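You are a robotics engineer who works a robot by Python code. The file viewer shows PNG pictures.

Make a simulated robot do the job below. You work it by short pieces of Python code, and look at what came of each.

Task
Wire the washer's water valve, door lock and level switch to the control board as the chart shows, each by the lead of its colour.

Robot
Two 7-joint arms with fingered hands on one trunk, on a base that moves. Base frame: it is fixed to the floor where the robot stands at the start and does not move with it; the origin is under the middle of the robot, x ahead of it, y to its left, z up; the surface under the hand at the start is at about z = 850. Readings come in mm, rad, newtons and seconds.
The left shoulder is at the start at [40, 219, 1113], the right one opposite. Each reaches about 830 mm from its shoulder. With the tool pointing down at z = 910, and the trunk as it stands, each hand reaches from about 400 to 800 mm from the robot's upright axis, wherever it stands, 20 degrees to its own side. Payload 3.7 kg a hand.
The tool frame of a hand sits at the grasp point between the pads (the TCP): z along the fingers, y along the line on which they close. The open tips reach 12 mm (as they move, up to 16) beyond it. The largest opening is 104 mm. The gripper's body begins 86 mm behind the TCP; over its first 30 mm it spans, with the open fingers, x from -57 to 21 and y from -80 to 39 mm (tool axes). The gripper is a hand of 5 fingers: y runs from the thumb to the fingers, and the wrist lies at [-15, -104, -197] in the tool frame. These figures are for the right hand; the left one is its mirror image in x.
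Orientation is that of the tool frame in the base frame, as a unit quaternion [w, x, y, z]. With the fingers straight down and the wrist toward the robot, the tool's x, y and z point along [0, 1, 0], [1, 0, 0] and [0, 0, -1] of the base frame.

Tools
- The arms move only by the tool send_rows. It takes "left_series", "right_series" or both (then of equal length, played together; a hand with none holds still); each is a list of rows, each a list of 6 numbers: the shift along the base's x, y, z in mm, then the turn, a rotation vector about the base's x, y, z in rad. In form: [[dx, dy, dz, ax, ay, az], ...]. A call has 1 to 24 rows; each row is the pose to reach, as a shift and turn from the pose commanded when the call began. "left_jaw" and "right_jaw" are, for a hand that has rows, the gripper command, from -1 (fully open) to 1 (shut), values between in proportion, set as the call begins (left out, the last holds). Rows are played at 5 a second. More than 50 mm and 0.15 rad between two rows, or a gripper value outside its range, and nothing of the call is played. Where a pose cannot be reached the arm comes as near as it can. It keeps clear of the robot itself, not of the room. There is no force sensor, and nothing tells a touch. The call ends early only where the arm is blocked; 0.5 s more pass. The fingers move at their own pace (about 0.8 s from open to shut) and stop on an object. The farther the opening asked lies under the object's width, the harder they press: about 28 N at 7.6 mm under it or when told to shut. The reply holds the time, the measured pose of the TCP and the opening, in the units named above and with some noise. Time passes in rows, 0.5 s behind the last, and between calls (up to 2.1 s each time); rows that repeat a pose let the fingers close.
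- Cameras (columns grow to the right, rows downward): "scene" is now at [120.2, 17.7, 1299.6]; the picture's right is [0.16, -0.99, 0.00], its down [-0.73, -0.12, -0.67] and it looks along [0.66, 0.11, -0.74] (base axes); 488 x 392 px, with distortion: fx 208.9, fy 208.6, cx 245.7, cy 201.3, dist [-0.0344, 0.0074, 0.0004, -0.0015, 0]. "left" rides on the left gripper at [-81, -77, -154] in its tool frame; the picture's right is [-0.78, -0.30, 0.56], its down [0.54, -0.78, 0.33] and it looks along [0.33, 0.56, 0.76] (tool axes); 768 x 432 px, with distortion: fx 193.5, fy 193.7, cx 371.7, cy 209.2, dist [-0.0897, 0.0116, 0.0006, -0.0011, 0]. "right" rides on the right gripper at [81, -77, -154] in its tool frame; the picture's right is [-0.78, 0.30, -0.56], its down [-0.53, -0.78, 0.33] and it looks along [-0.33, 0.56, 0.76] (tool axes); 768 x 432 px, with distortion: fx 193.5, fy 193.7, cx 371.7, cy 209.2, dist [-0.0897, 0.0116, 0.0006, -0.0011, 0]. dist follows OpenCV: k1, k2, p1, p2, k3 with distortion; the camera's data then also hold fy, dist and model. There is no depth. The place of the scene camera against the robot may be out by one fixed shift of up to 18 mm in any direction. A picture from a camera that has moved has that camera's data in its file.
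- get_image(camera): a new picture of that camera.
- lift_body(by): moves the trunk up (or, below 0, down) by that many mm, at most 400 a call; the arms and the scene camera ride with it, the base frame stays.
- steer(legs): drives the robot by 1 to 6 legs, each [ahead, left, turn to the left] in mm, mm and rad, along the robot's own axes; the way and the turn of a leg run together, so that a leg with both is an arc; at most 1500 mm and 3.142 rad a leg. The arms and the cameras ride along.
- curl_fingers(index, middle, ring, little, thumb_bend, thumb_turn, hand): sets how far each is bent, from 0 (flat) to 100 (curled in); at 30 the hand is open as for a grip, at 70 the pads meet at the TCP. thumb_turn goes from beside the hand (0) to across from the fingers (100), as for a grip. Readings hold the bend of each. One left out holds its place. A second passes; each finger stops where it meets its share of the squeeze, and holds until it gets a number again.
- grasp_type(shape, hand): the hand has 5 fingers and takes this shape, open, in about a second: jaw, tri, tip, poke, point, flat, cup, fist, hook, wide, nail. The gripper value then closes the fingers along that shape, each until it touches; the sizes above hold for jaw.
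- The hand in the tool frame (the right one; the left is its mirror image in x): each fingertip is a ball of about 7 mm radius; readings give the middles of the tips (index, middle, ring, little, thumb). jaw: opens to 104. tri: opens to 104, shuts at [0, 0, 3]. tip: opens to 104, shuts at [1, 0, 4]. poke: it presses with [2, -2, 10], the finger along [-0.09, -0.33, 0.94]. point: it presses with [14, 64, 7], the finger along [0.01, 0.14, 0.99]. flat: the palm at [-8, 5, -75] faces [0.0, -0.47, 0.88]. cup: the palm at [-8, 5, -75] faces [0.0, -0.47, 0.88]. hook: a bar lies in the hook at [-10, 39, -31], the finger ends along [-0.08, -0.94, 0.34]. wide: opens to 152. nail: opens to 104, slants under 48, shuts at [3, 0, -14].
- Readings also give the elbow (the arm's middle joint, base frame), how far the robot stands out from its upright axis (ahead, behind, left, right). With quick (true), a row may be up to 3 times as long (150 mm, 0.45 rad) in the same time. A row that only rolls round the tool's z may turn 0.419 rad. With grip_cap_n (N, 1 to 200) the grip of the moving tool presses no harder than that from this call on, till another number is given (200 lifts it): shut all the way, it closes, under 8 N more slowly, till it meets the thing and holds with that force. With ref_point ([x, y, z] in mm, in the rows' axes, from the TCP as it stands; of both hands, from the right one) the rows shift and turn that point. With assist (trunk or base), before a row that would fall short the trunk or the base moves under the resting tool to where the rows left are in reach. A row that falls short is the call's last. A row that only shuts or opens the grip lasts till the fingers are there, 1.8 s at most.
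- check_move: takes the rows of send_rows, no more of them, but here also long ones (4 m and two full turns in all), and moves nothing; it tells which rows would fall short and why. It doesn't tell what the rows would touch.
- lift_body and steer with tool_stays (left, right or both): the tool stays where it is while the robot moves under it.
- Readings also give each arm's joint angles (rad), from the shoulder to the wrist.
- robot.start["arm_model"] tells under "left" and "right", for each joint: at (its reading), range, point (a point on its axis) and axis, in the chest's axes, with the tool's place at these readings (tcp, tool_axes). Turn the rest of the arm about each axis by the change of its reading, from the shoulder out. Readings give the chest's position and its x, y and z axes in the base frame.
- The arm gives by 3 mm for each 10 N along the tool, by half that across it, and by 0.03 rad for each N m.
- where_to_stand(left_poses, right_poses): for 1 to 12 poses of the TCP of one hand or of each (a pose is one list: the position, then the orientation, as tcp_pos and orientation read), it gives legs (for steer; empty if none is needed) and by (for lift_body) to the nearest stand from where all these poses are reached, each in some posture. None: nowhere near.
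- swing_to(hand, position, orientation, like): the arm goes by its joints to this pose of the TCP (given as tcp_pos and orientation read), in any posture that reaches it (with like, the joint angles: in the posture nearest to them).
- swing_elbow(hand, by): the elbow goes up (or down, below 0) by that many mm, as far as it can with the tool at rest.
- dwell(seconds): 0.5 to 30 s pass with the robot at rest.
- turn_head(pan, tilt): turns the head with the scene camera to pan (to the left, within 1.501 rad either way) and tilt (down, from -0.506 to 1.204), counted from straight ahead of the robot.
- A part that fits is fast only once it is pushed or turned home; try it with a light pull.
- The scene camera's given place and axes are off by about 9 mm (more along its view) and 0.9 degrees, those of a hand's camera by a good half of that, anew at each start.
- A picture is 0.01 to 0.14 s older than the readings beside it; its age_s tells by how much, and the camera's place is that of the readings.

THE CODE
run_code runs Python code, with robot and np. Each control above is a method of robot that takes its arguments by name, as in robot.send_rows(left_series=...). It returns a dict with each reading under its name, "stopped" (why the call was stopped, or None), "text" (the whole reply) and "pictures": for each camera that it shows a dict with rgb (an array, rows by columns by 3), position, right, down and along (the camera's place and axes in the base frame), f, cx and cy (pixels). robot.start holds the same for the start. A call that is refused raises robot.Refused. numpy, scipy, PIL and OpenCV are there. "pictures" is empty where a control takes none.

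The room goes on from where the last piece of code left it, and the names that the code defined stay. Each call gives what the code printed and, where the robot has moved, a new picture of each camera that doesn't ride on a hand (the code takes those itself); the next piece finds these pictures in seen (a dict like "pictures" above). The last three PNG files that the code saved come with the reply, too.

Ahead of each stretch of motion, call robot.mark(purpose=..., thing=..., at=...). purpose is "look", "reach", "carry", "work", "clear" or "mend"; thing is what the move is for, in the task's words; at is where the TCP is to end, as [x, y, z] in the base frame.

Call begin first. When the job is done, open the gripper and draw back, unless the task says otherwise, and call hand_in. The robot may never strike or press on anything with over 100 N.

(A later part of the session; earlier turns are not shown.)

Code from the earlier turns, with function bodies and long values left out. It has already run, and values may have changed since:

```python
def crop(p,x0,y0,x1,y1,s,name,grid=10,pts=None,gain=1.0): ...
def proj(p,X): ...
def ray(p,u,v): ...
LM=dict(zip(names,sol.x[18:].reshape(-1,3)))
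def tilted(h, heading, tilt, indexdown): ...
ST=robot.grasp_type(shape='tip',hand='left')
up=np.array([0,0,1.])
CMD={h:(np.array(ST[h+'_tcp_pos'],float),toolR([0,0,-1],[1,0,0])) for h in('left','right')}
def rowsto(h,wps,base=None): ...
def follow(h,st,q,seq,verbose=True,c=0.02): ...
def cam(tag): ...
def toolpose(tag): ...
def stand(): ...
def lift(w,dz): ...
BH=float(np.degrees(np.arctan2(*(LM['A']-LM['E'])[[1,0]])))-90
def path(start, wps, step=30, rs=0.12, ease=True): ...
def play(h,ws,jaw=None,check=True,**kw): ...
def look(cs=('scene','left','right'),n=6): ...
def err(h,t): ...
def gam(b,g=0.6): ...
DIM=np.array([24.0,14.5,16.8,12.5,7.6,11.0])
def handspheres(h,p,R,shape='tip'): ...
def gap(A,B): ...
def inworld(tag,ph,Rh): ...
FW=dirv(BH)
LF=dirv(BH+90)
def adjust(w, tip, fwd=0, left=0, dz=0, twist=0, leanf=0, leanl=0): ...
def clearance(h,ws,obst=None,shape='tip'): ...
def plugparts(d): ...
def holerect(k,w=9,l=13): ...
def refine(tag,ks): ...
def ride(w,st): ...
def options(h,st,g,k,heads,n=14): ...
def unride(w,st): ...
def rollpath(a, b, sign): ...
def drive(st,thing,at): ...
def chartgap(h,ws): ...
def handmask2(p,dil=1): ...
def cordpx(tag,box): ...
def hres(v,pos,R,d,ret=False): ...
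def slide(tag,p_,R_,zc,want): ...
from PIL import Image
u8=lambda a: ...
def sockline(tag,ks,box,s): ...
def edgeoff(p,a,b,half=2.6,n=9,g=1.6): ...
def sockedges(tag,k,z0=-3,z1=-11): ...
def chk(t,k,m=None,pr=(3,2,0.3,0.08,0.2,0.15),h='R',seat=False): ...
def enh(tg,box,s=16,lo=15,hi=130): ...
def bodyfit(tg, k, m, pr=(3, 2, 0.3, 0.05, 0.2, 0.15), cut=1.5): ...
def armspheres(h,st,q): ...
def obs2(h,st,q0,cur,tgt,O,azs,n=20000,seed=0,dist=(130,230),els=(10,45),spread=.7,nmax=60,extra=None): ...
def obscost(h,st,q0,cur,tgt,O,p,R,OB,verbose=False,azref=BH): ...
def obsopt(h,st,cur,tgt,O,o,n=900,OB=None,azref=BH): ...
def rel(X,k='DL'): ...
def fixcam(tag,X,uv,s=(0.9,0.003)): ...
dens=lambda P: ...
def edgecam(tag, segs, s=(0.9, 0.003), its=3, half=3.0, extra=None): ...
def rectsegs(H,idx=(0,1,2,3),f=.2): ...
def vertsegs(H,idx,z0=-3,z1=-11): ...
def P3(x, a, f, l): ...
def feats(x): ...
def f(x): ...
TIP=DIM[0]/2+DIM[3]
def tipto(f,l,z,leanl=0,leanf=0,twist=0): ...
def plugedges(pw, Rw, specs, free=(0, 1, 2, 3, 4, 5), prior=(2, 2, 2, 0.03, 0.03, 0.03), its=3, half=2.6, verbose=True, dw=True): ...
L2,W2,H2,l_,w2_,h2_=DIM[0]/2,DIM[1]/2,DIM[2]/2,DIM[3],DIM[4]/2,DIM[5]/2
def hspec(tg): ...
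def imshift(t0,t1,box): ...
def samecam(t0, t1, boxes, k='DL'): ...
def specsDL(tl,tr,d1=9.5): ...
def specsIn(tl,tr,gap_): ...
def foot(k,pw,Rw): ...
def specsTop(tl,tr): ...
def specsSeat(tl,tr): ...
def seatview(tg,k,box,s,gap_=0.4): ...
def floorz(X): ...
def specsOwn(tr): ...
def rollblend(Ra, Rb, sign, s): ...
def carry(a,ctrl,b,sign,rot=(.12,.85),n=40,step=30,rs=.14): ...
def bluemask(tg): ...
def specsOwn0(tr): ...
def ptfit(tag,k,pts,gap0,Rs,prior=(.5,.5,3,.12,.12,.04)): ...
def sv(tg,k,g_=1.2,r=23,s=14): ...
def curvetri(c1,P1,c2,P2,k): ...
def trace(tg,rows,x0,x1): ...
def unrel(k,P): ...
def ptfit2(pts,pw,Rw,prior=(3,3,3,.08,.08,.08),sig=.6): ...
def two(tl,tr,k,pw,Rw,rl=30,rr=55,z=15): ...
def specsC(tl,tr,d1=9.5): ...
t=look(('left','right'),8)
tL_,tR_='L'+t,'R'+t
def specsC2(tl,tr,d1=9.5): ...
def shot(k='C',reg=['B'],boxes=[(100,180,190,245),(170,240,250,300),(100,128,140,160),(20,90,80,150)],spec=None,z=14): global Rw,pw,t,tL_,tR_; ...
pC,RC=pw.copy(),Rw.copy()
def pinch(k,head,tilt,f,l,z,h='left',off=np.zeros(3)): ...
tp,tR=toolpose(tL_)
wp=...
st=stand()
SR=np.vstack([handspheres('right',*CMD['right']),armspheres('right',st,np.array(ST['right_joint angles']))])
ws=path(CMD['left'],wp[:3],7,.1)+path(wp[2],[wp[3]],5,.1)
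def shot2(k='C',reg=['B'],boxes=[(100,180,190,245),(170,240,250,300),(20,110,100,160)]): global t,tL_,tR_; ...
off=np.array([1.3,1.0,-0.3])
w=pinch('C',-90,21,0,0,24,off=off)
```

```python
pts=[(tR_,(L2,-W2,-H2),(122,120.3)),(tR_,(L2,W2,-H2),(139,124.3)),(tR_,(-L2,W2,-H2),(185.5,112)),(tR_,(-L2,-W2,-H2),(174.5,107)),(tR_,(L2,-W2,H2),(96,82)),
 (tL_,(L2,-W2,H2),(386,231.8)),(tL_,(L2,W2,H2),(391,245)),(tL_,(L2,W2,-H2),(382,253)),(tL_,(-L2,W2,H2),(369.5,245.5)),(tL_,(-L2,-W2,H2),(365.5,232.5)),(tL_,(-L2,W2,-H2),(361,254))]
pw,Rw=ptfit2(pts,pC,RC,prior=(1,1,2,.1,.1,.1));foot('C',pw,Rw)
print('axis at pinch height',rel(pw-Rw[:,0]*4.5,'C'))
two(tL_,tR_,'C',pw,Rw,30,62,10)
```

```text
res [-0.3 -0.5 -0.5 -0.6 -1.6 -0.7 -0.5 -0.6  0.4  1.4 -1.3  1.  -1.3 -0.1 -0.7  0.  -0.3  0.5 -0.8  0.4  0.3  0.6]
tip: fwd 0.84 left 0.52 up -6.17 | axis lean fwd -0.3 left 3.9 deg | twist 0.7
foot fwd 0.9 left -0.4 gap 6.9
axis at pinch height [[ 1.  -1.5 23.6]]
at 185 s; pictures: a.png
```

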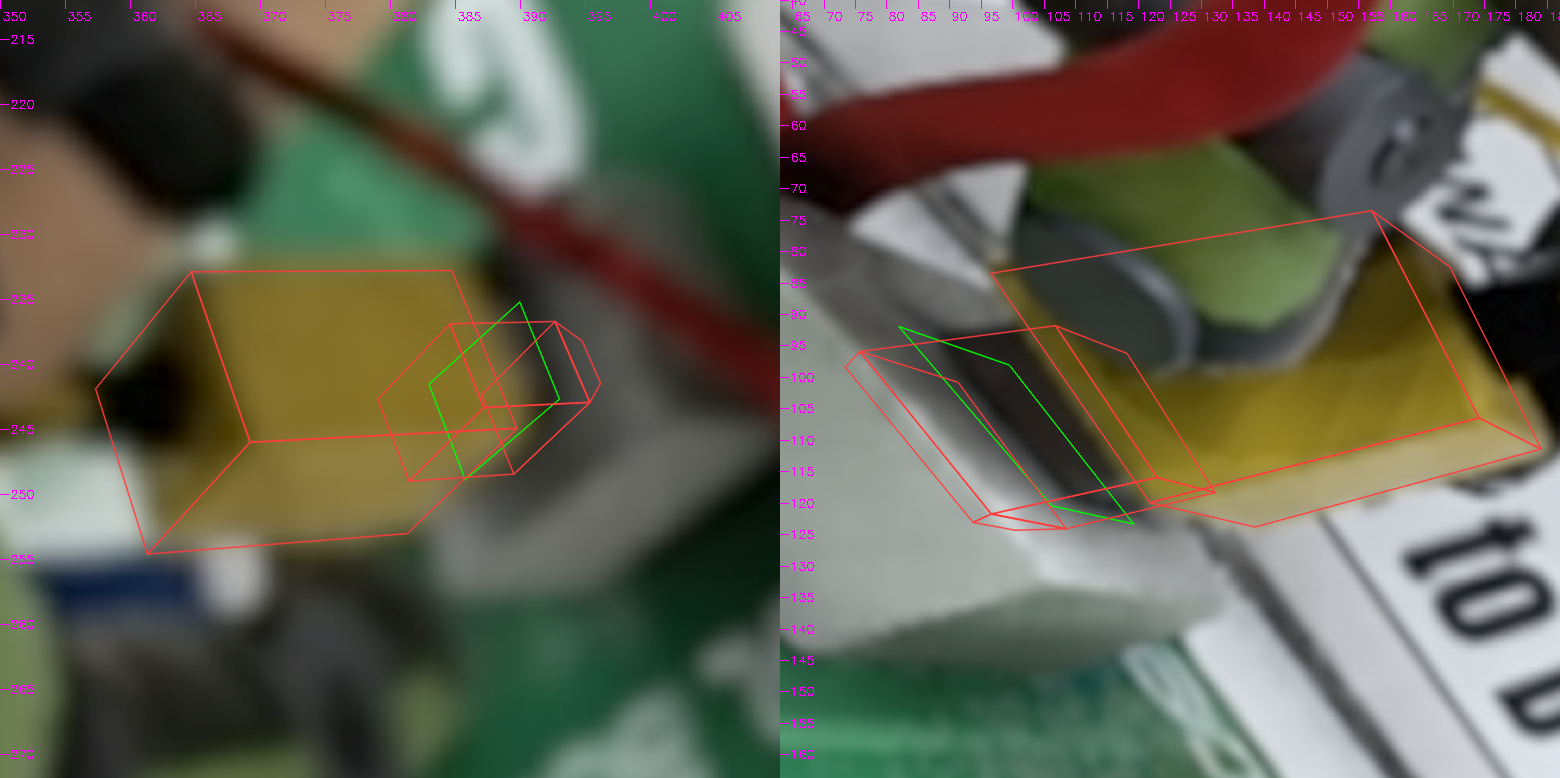

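```python
pC,RC=pw.copy(),Rw.copy()
w=(CMD['left'][0]+0.8*FW-0.6*LF,CMD['left'][1])
play('left',[w]*5,jaw=1,grip_cap_n=25)
shot2();print(ST['left_fingertips']);two(tL_,tR_,'C',pC,RC,30,62,10)
```

```text
t 187.3 stopped None base [209.7, -16.3, 0.146] chest [213.2, -20.3, 1214.2]
left [685.9, -12.6, 929.0] [0.114, 0.768, -0.614, 0.142] w 8.7 q [1.292, -0.028, -1.307, 0.775, 1.892, -1.747, -2.367] tips [-1.1, 11.3, 4.7] [-1.0, -12.7, 1.7]
actual-cmd [-0.37  0.45 -1.51] rot(mrad) [-0.27  2.48  0.82]
L91 B shift 0.31 [ 0.19 -0.25]
dv [-0.11  0.15  0.02] [-0.3  -0.24  0.08] res px [-0.02  0.02]
[[-11.9  -0.3  21.6]
 [ 12.1   0.7  24.4]]
[[-1.1, 11.3, 4.7], [7.4, -2.6, -57.9], [25.1, -6.2, -64.9], [37.5, -5.4, -70.2], [-1.0, -12.7, 1.7]]
at 187 s; pictures: scene, b.png, a.png
```

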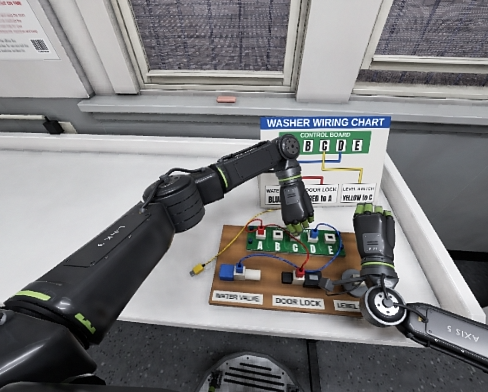

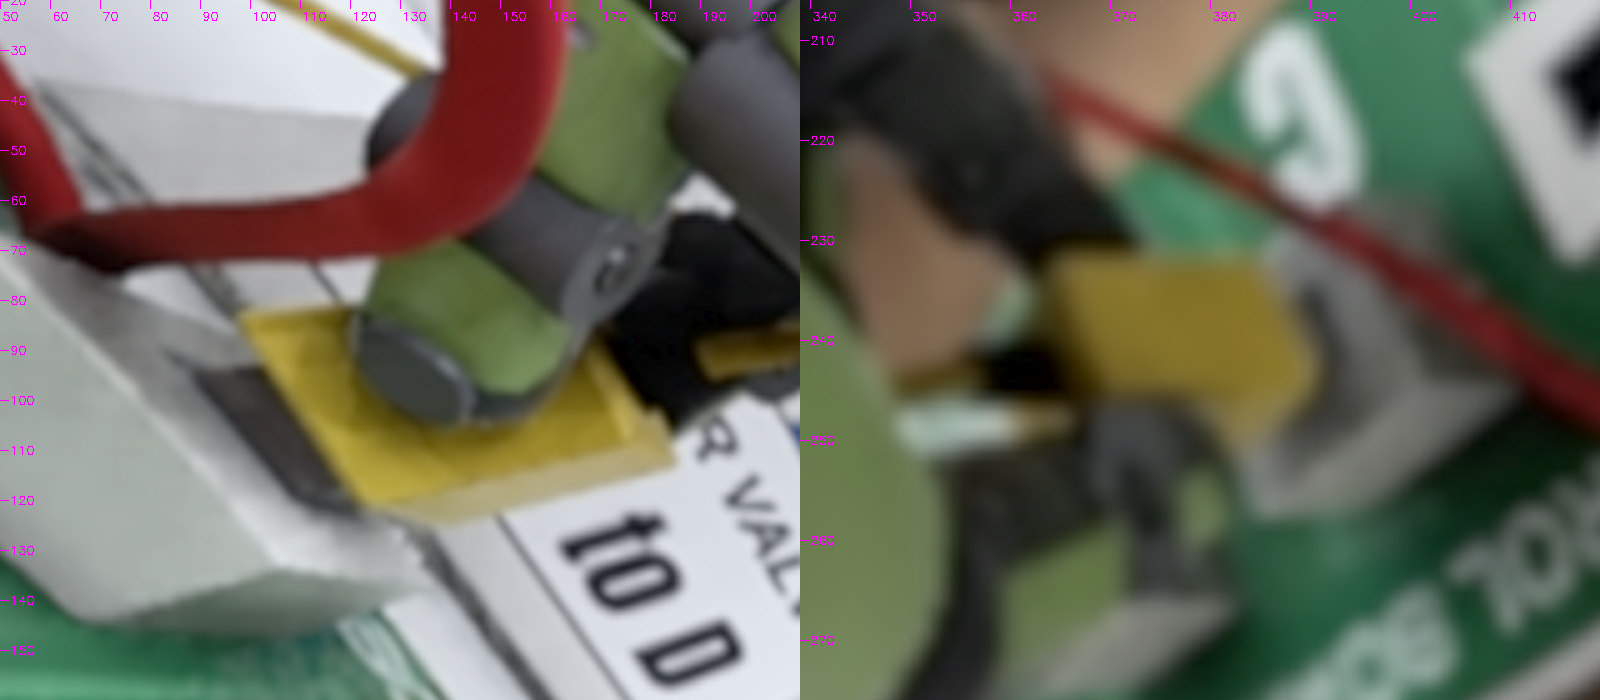

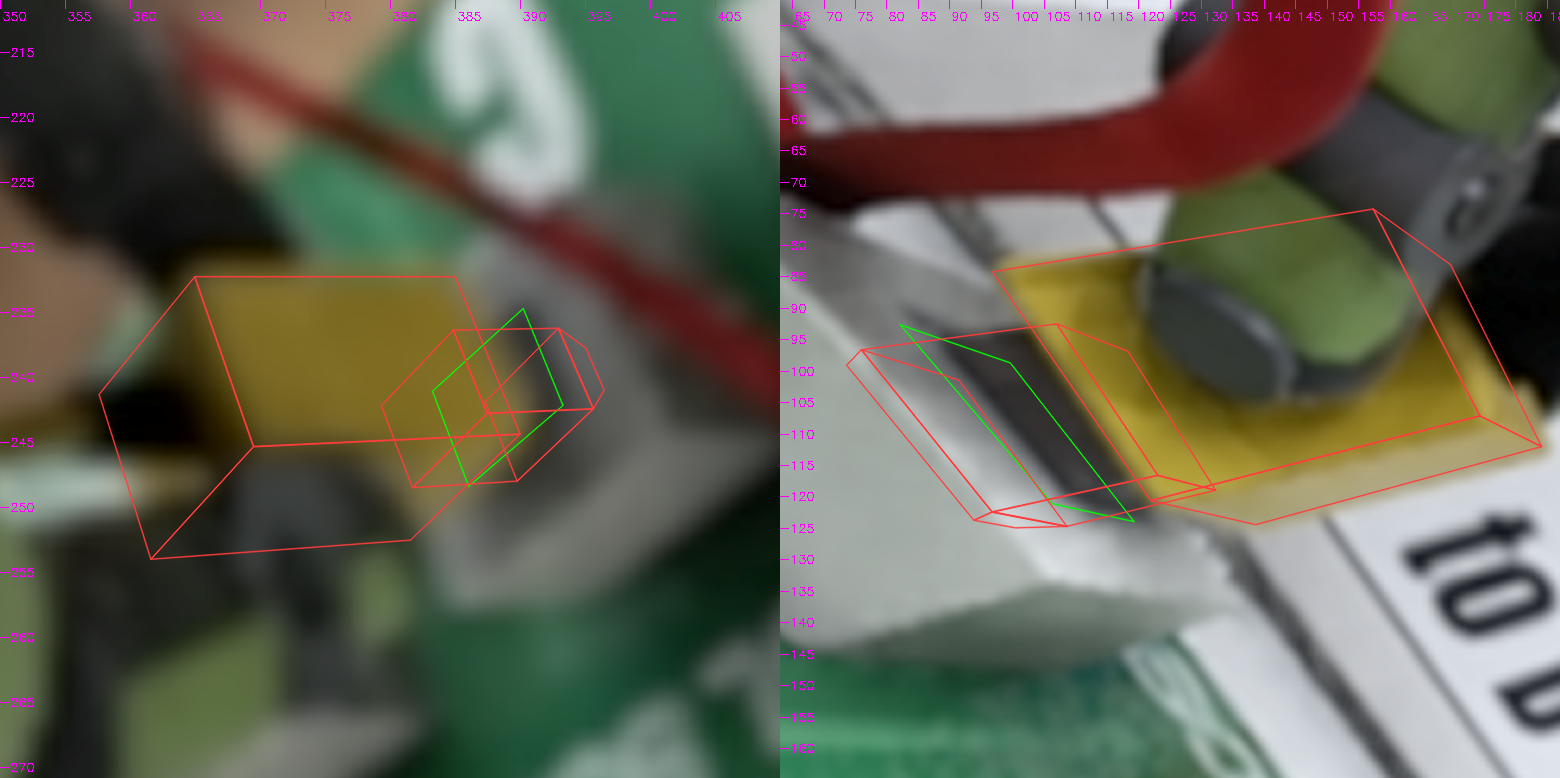

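```python
tp,tR=toolpose(tL_);tip=pC+RC[:,0]*TIP-(tp-CMD['left'][0])
w1=adjust(CMD['left'],tip,leanl=-4.0,fwd=-0.3)
ph,Rh=tR.T@(pC-tp),tR.T@RC
robot.mark(purpose='work',thing='yellow lead, first plug into socket C',at=lift(w1,-17)[0].tolist())
play('left',[w1,lift(w1,-3),lift(w1,-6),lift(w1,-9)])
shot2();print(ST['left_fingertips']);pw,Rw=inworld(tL_,ph,Rh);foot('C',pw,Rw);two(tL_,tR_,'C',pw,Rw,30,62,10)
```

```text
t 188.4 stopped None base [209.7, -16.3, 0.146] chest [212.5, -20.0, 1214.7]
left [685.5, -11.4, 927.0] [0.136, 0.761, -0.61, 0.173] w 8.6 q [1.258, 0.019, -1.276, 0.829, 1.899, -1.712, -2.407] tips [-1.1, 11.3, 4.7] [0.0, -12.8, 1.8]
actual-cmd [-0.77 -0.26  4.67] rot(mrad) [-6.4  -2.42  1.41]
L92 B shift 0.31 [-0.04 -0.35]
dv [ 0.02  0.21 -0.01] [-0.41  0.04  0.09] res px [0.   0.03]
[[-12.5   1.   18.6]
 [ 11.5   1.3  21.7]]
[[-1.1, 11.3, 4.7], [8.5, -1.7, -58.5], [25.0, -3.6, -65.9], [36.5, -5.0, -70.0], [0.0, -12.8, 1.8]]
tip: fwd 0.26 left -0.24 up -9.08 | axis lean fwd -0.0 left -0.5 deg | twist 0.7
foot fwd 0.3 left -0.1 gap 4.0
at 188 s; pictures: scene, b.png, a.png
```

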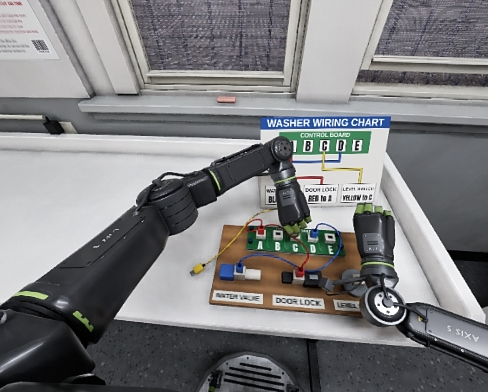

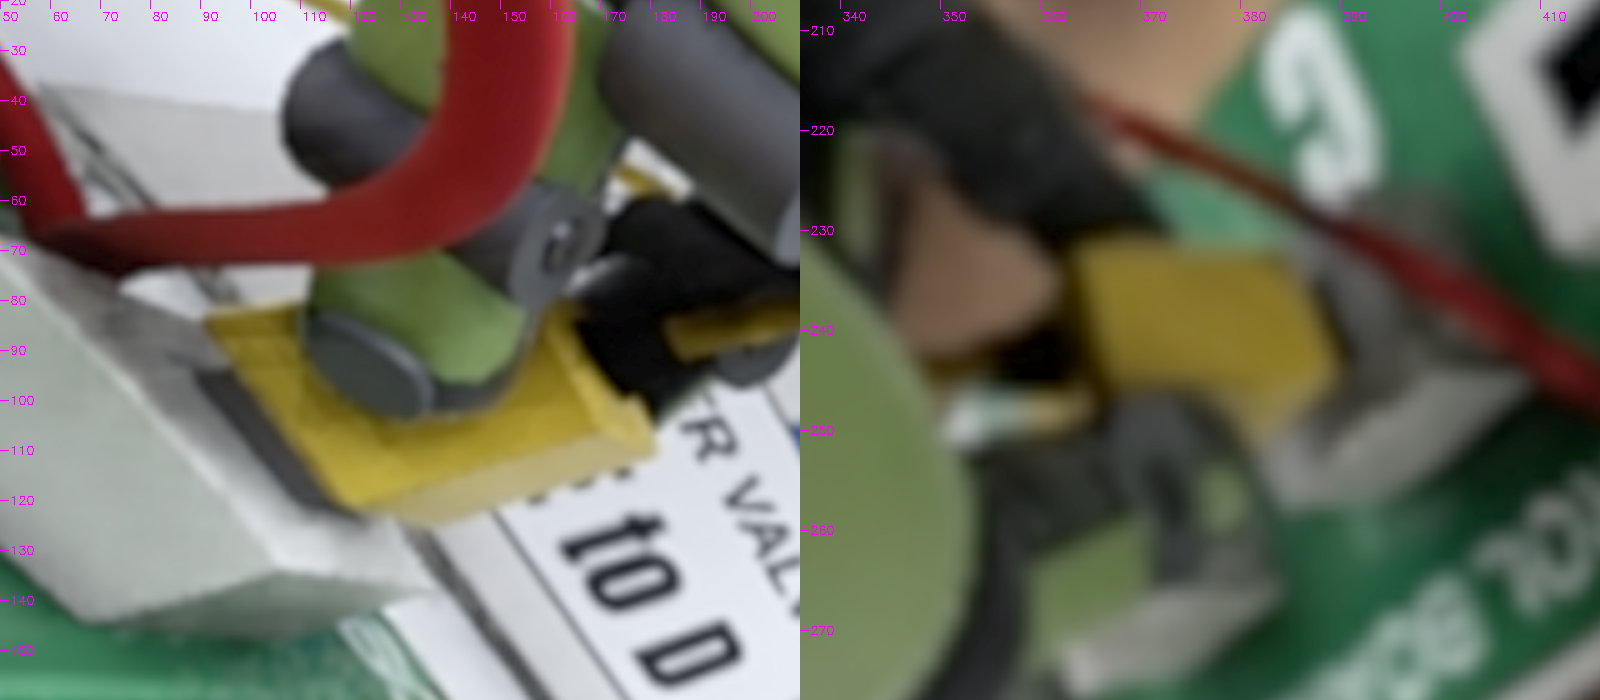

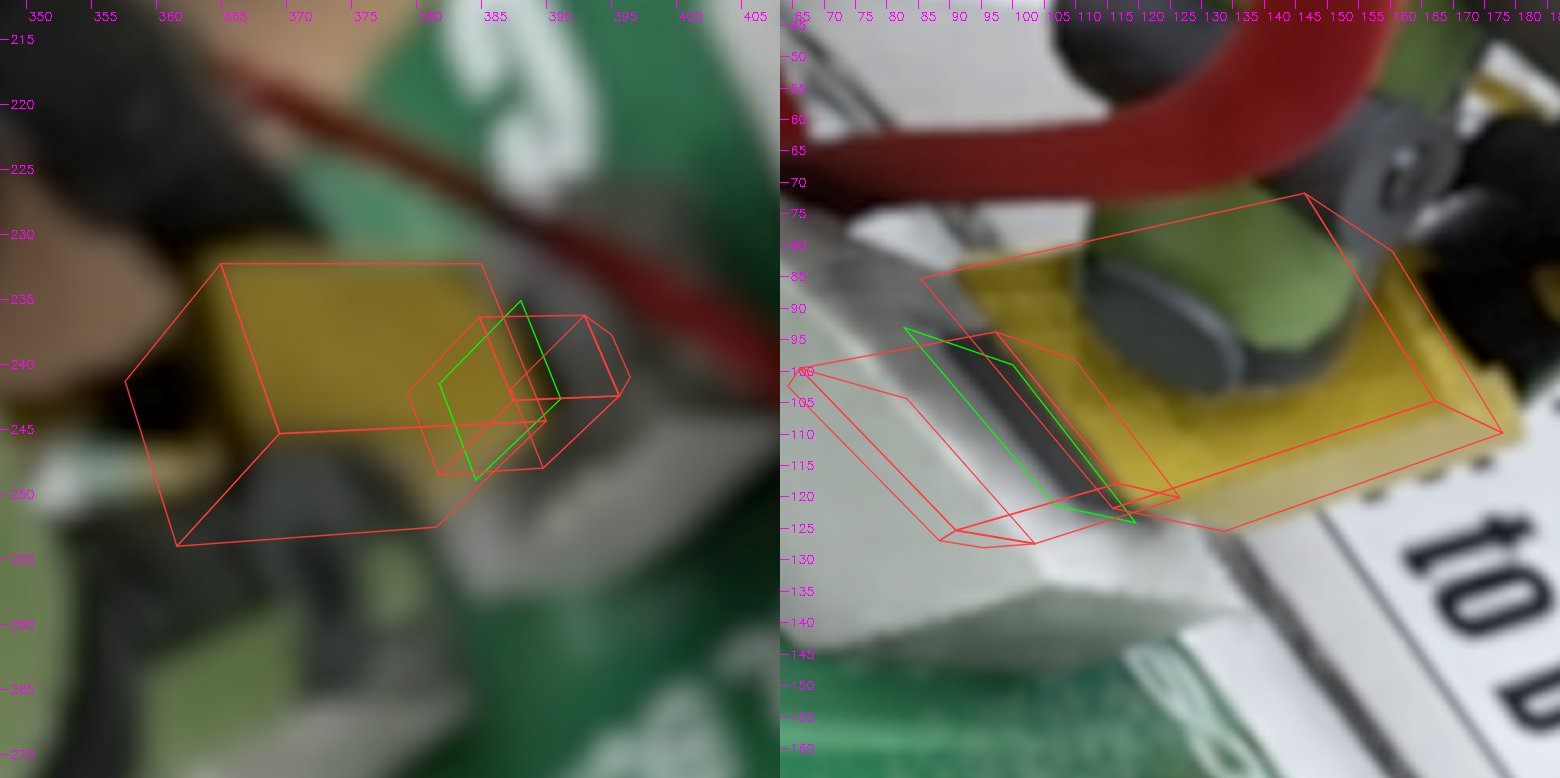

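```python
w1=(CMD['left'][0]+0.7*LF,CMD['left'][1])
play('left',[lift(w1,-3.5),lift(w1,-7),lift(w1,-10.5)])
shot2();print(ST['left_fingertips']);pw,Rw=inworld(tL_,ph,Rh);foot('C',pw,Rw)
Image.fromarray(np.hstack([seatview(tR_,'C',(50,40,210,160),5.5,1.0)[:660],seatview(tL_,'C',(350,210,420,270),11,1.0)[:660]])).save('a.png')
```

```text
t 189.3 stopped None base [209.7, -16.3, 0.146] chest [211.0, -19.9, 1214.8]
left [686.2, -10.4, 921.2] [0.138, 0.76, -0.61, 0.176] w 8.6 q [1.25, 0.016, -1.276, 0.812, 1.892, -1.709, -2.424] tips [-1.1, 11.3, 4.7] [1.0, -13.4, 1.9]
actual-cmd [0.09 0.33 9.6 ] rot(mrad) [-11.26  -5.12  -0.37]
L93 B shift 1.29 [1.05 0.18]
dv [-0.6  -0.1   0.13] [ 0.21 -1.23 -0.01] res px [-0.09 -0.01]
[[-12.3   1.9  13.7]
 [ 12.4   1.2  17.2]]
[[-1.1, 11.3, 4.7], [8.5, -1.7, -58.5], [25.0, -3.6, -65.9], [36.5, -5.0, -70.0], [1.0, -13.4, 1.9]]
tip: fwd 0.56 left 0.42 up -13.99 | axis lean fwd -0.0 left -0.8 deg | twist 0.6
foot fwd 0.6 left 0.6 gap -0.9
at 189 s; pictures: scene, b.png, a.png
```

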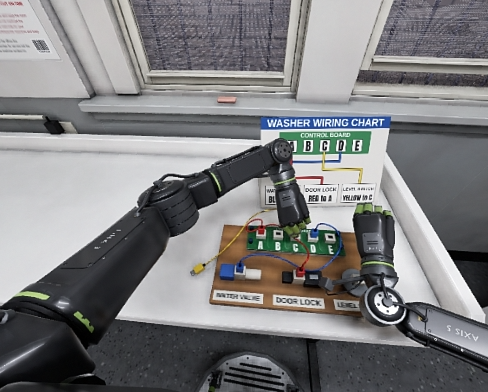

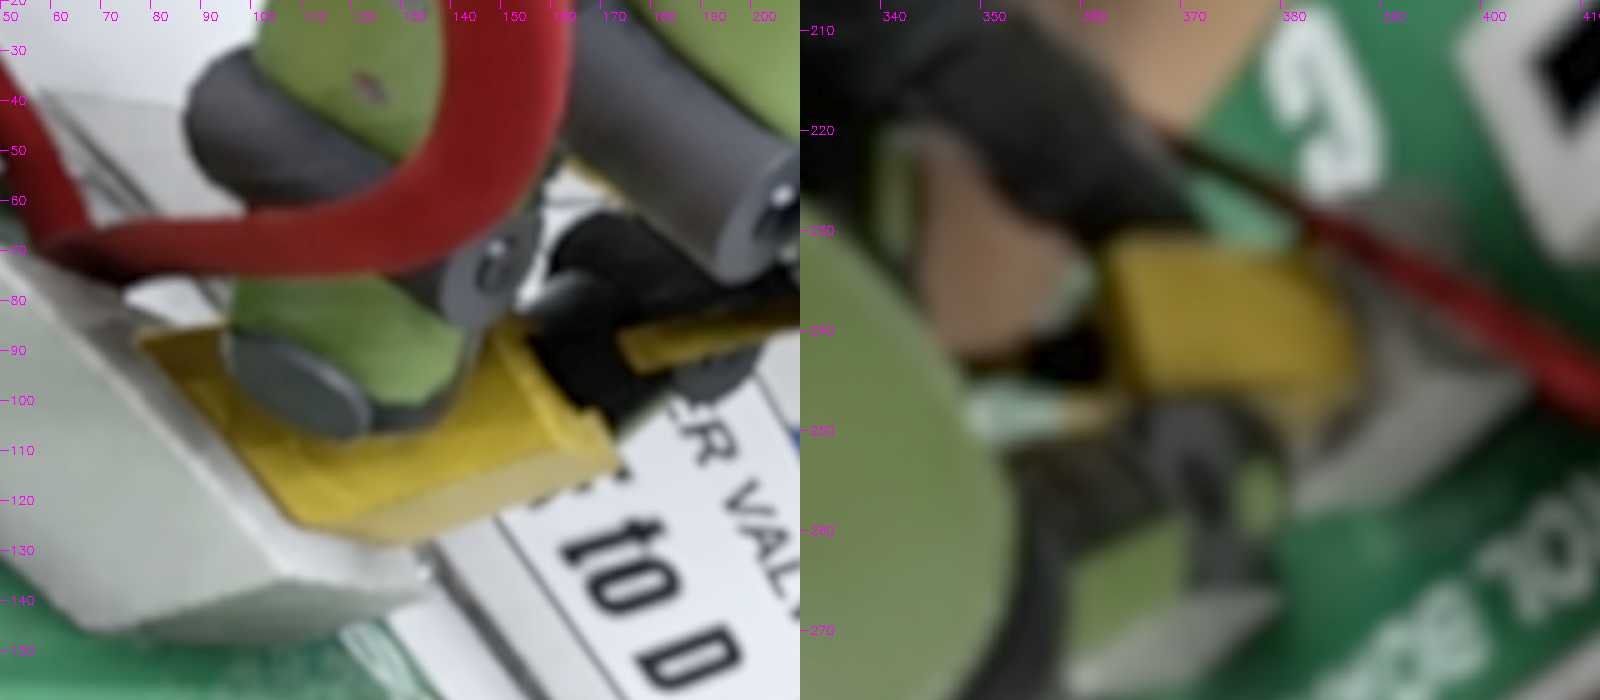

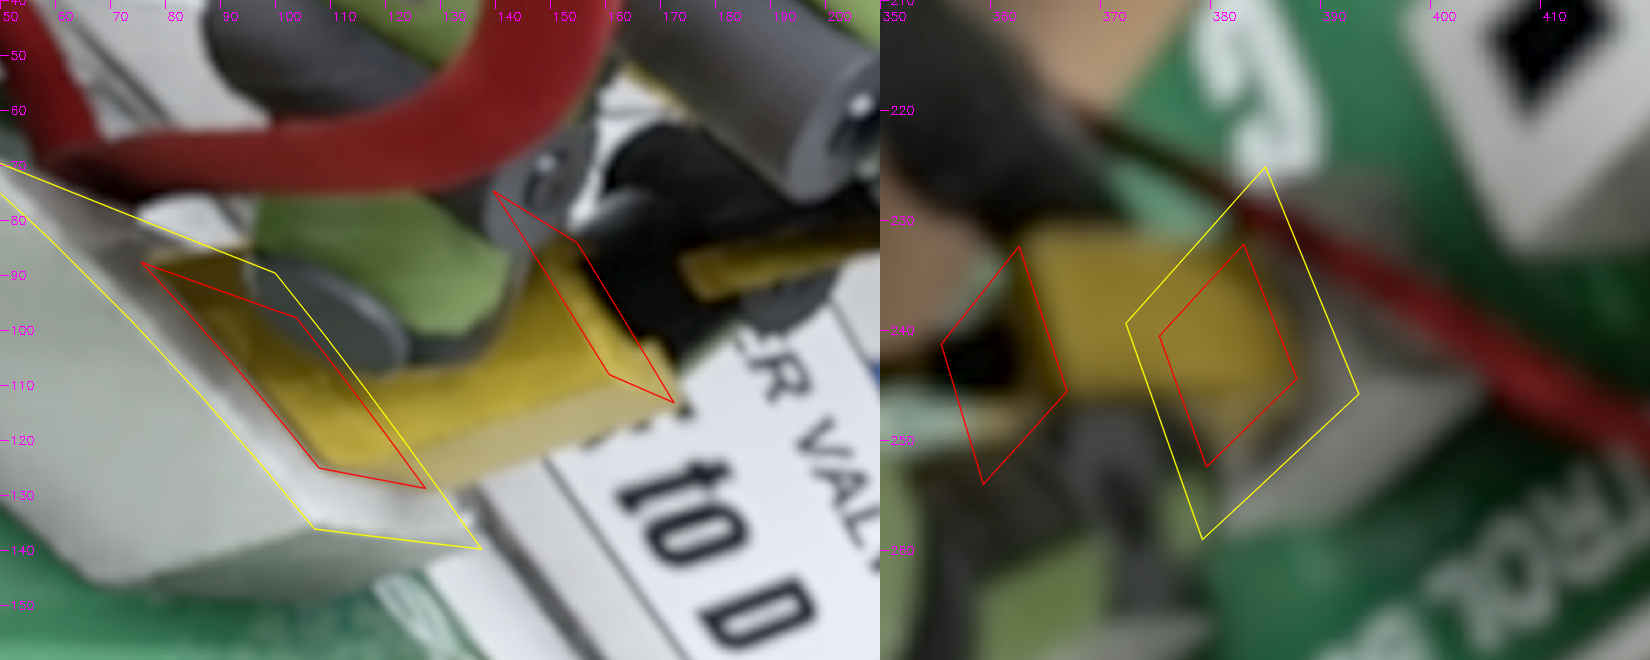

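```python
w1=CMD['left']
play('left',[lift(w1,-2),lift(w1,-3.5)])
tp_=tR_
shot2();print(ST['left_fingertips']);pw,Rw=inworld(tL_,ph,Rh);foot('C',pw,Rw)
def footR(tg):
    c=cam(tg);H=holerect('C',DIM[1],DIM[2])+1.0*up;o=edgeoff(c,H[2]+.15*(H[3]-H[2]),H[2]+.55*(H[3]-H[2]),half=3.5);print(tg,'foot edge',round(o[0],2),np.round(o[1],2),round(o[3],2),'px per mm up',np.round((proj(c,H[2]+up)-proj(c,H[2]))[0]@o[1],2))
footR(tp_);footR(tR_)
Image.fromarray(np.hstack([seatview(tR_,'C',(50,40,210,160),5.5,1.0)[:660],seatview(tL_,'C',(350,210,420,270),11,1.0)[:660]])).save('a.png')
```

```text
t 189.9 stopped None base [209.7, -16.3, 0.146] chest [211.2, -21.0, 1214.8]
left [685.8, -9.4, 919.9] [0.139, 0.761, -0.609, 0.175] w 8.8 q [1.248, 0.012, -1.274, 0.801, 1.89, -1.71, -2.433] tips [-0.8, 11.8, 4.3] [0.3, -12.2, 2.5]
actual-cmd [ 0.6   0.52 13.97] rot(mrad) [-12.57  -5.73   1.23]
L94 B shift 0.67 [-0.48  0.39]
dv [ 0.28 -0.23 -0.05] [ 0.45  0.57 -0.11] res px [ 0.04 -0.03]
[[-11.9   2.6  14.1]
 [ 12.1   2.4  16.3]]
[[-0.8, 11.8, 4.3], [8.5, -1.7, -58.5], [25.0, -3.6, -65.9], [36.5, -5.0, -70.0], [0.3, -12.2, 2.5]]
tip: fwd 1.46 left 1.28 up -14.03 | axis lean fwd 0.1 left -0.8 deg | twist 0.7
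foot fwd 1.4 left 1.5 gap -0.9
R93 foot edge -0.16 [ 0.77 -0.64] 0.19 px per mm up 2.27
R94 foot edge -0.14 [ 0.77 -0.64] 0.2 px per mm up 2.26
at 190 s; pictures: scene, b.png, a.png
```

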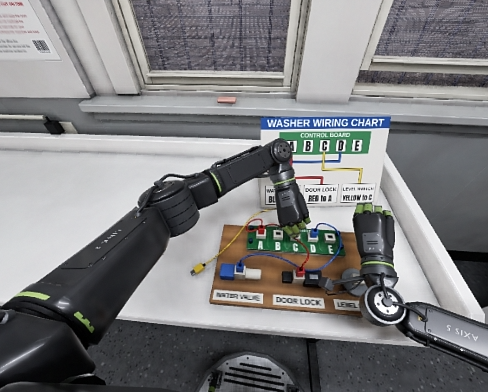

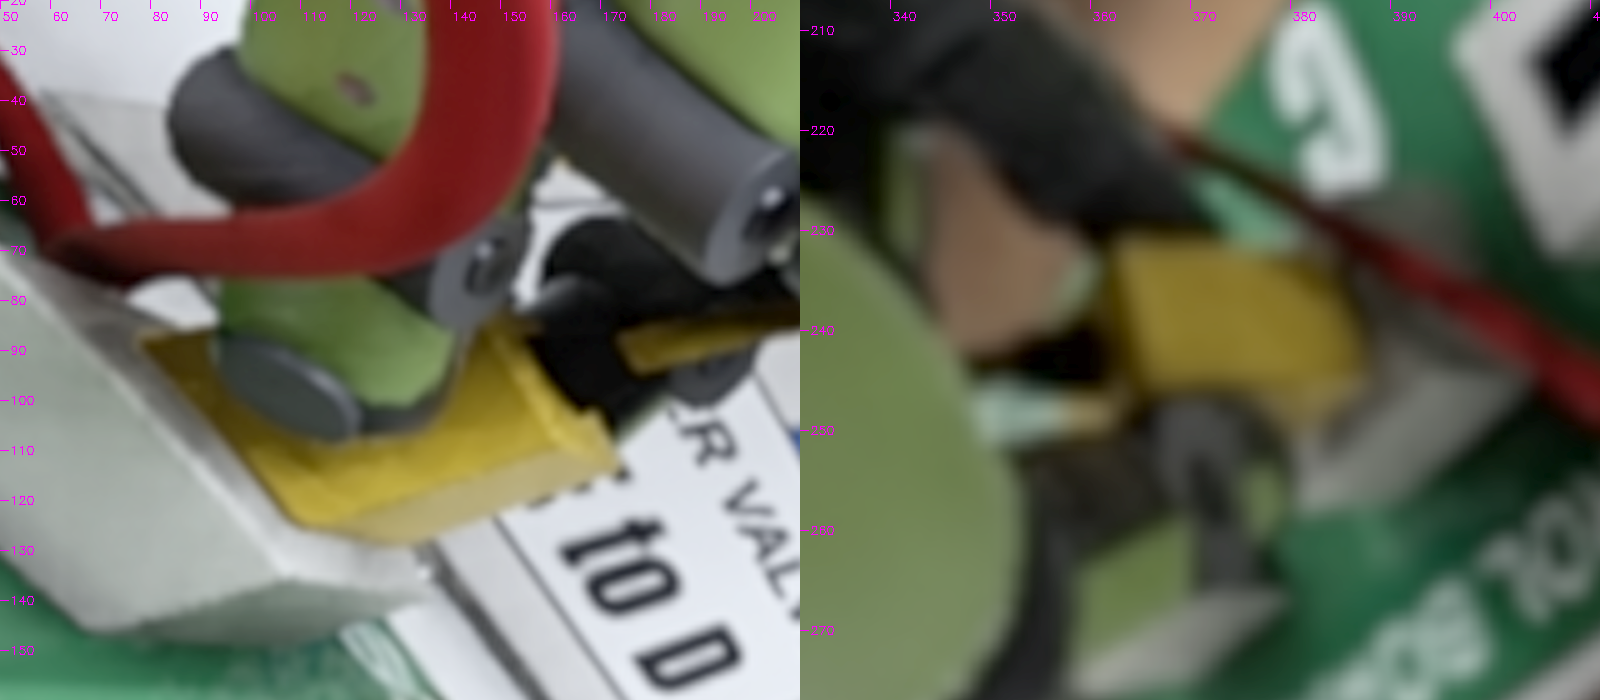

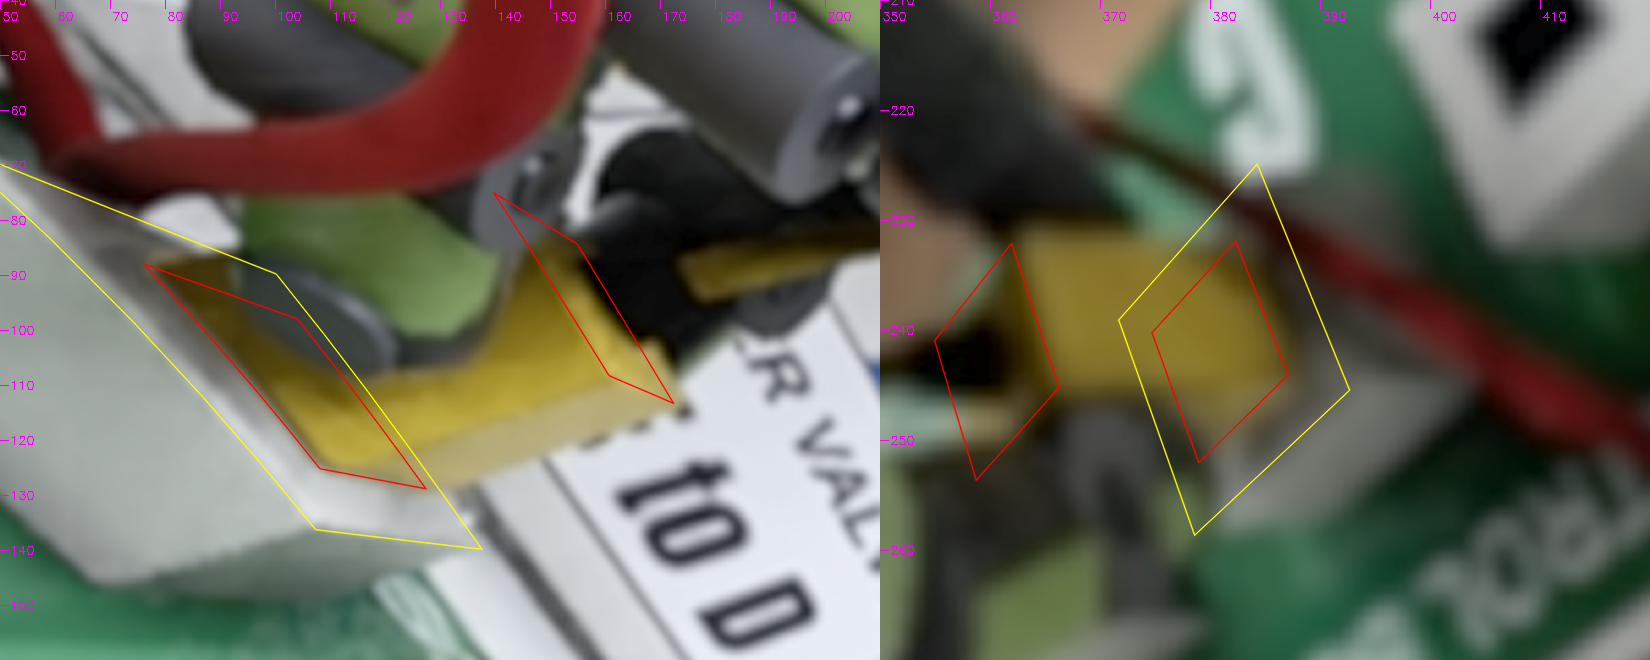

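```python
w1=CMD['left']
robot.mark(purpose='work',thing='light pull on the yellow plug in C',at=lift(w1,16.5)[0].tolist())
play('left',[lift(w1,6),lift(w1,12),lift(w1,16.5)])
shot2();print(ST['left_fingertips']);footR(tR_)
Image.fromarray(np.hstack([seatview(tR_,'C',(50,40,210,160),5.5,1.0)[:660],seatview(tL_,'C',(350,210,420,270),11,1.0)[:660]])).save('a.png')
t=look(('scene',),10);tS='S'+t
Image.fromarray(gam(crop(cam(tS),170,195,290,300,10,None),0.8)).save('c.png')
```

```text
t 191.1 stopped None base [209.7, -16.4, 0.146] chest [213.0, -19.7, 1214.6]
left [686.2, -10.2, 922.0] [0.135, 0.762, -0.61, 0.168] w 8.0 q [1.251, 0.016, -1.271, 0.824, 1.885, -1.717, -2.403] tips [-1.4, 10.1, 4.5] [0.0, -13.1, 1.9]
actual-cmd [ 0.56 -0.28 -2.64] rot(mrad) [ 3.98  1.33 -0.06]
L95 B shift 0.89 [0.45 0.76]
dv [-0.26 -0.45  0.07] [ 0.89 -0.54 -0.17] res px [-0.04 -0.06]
[[-10.9   2.2  14.2]
 [ 12.3   2.   17.1]]
[[-1.4, 10.1, 4.5], [7.7, -2.1, -58.8], [25.0, -3.6, -65.9], [36.5, -5.0, -70.0], [0.0, -13.1, 1.9]]
R95 foot edge 0.13 [ 0.76 -0.65] 0.16 px per mm up 2.29
at 191 s; pictures: scene, b.png, a.png, c.png
```

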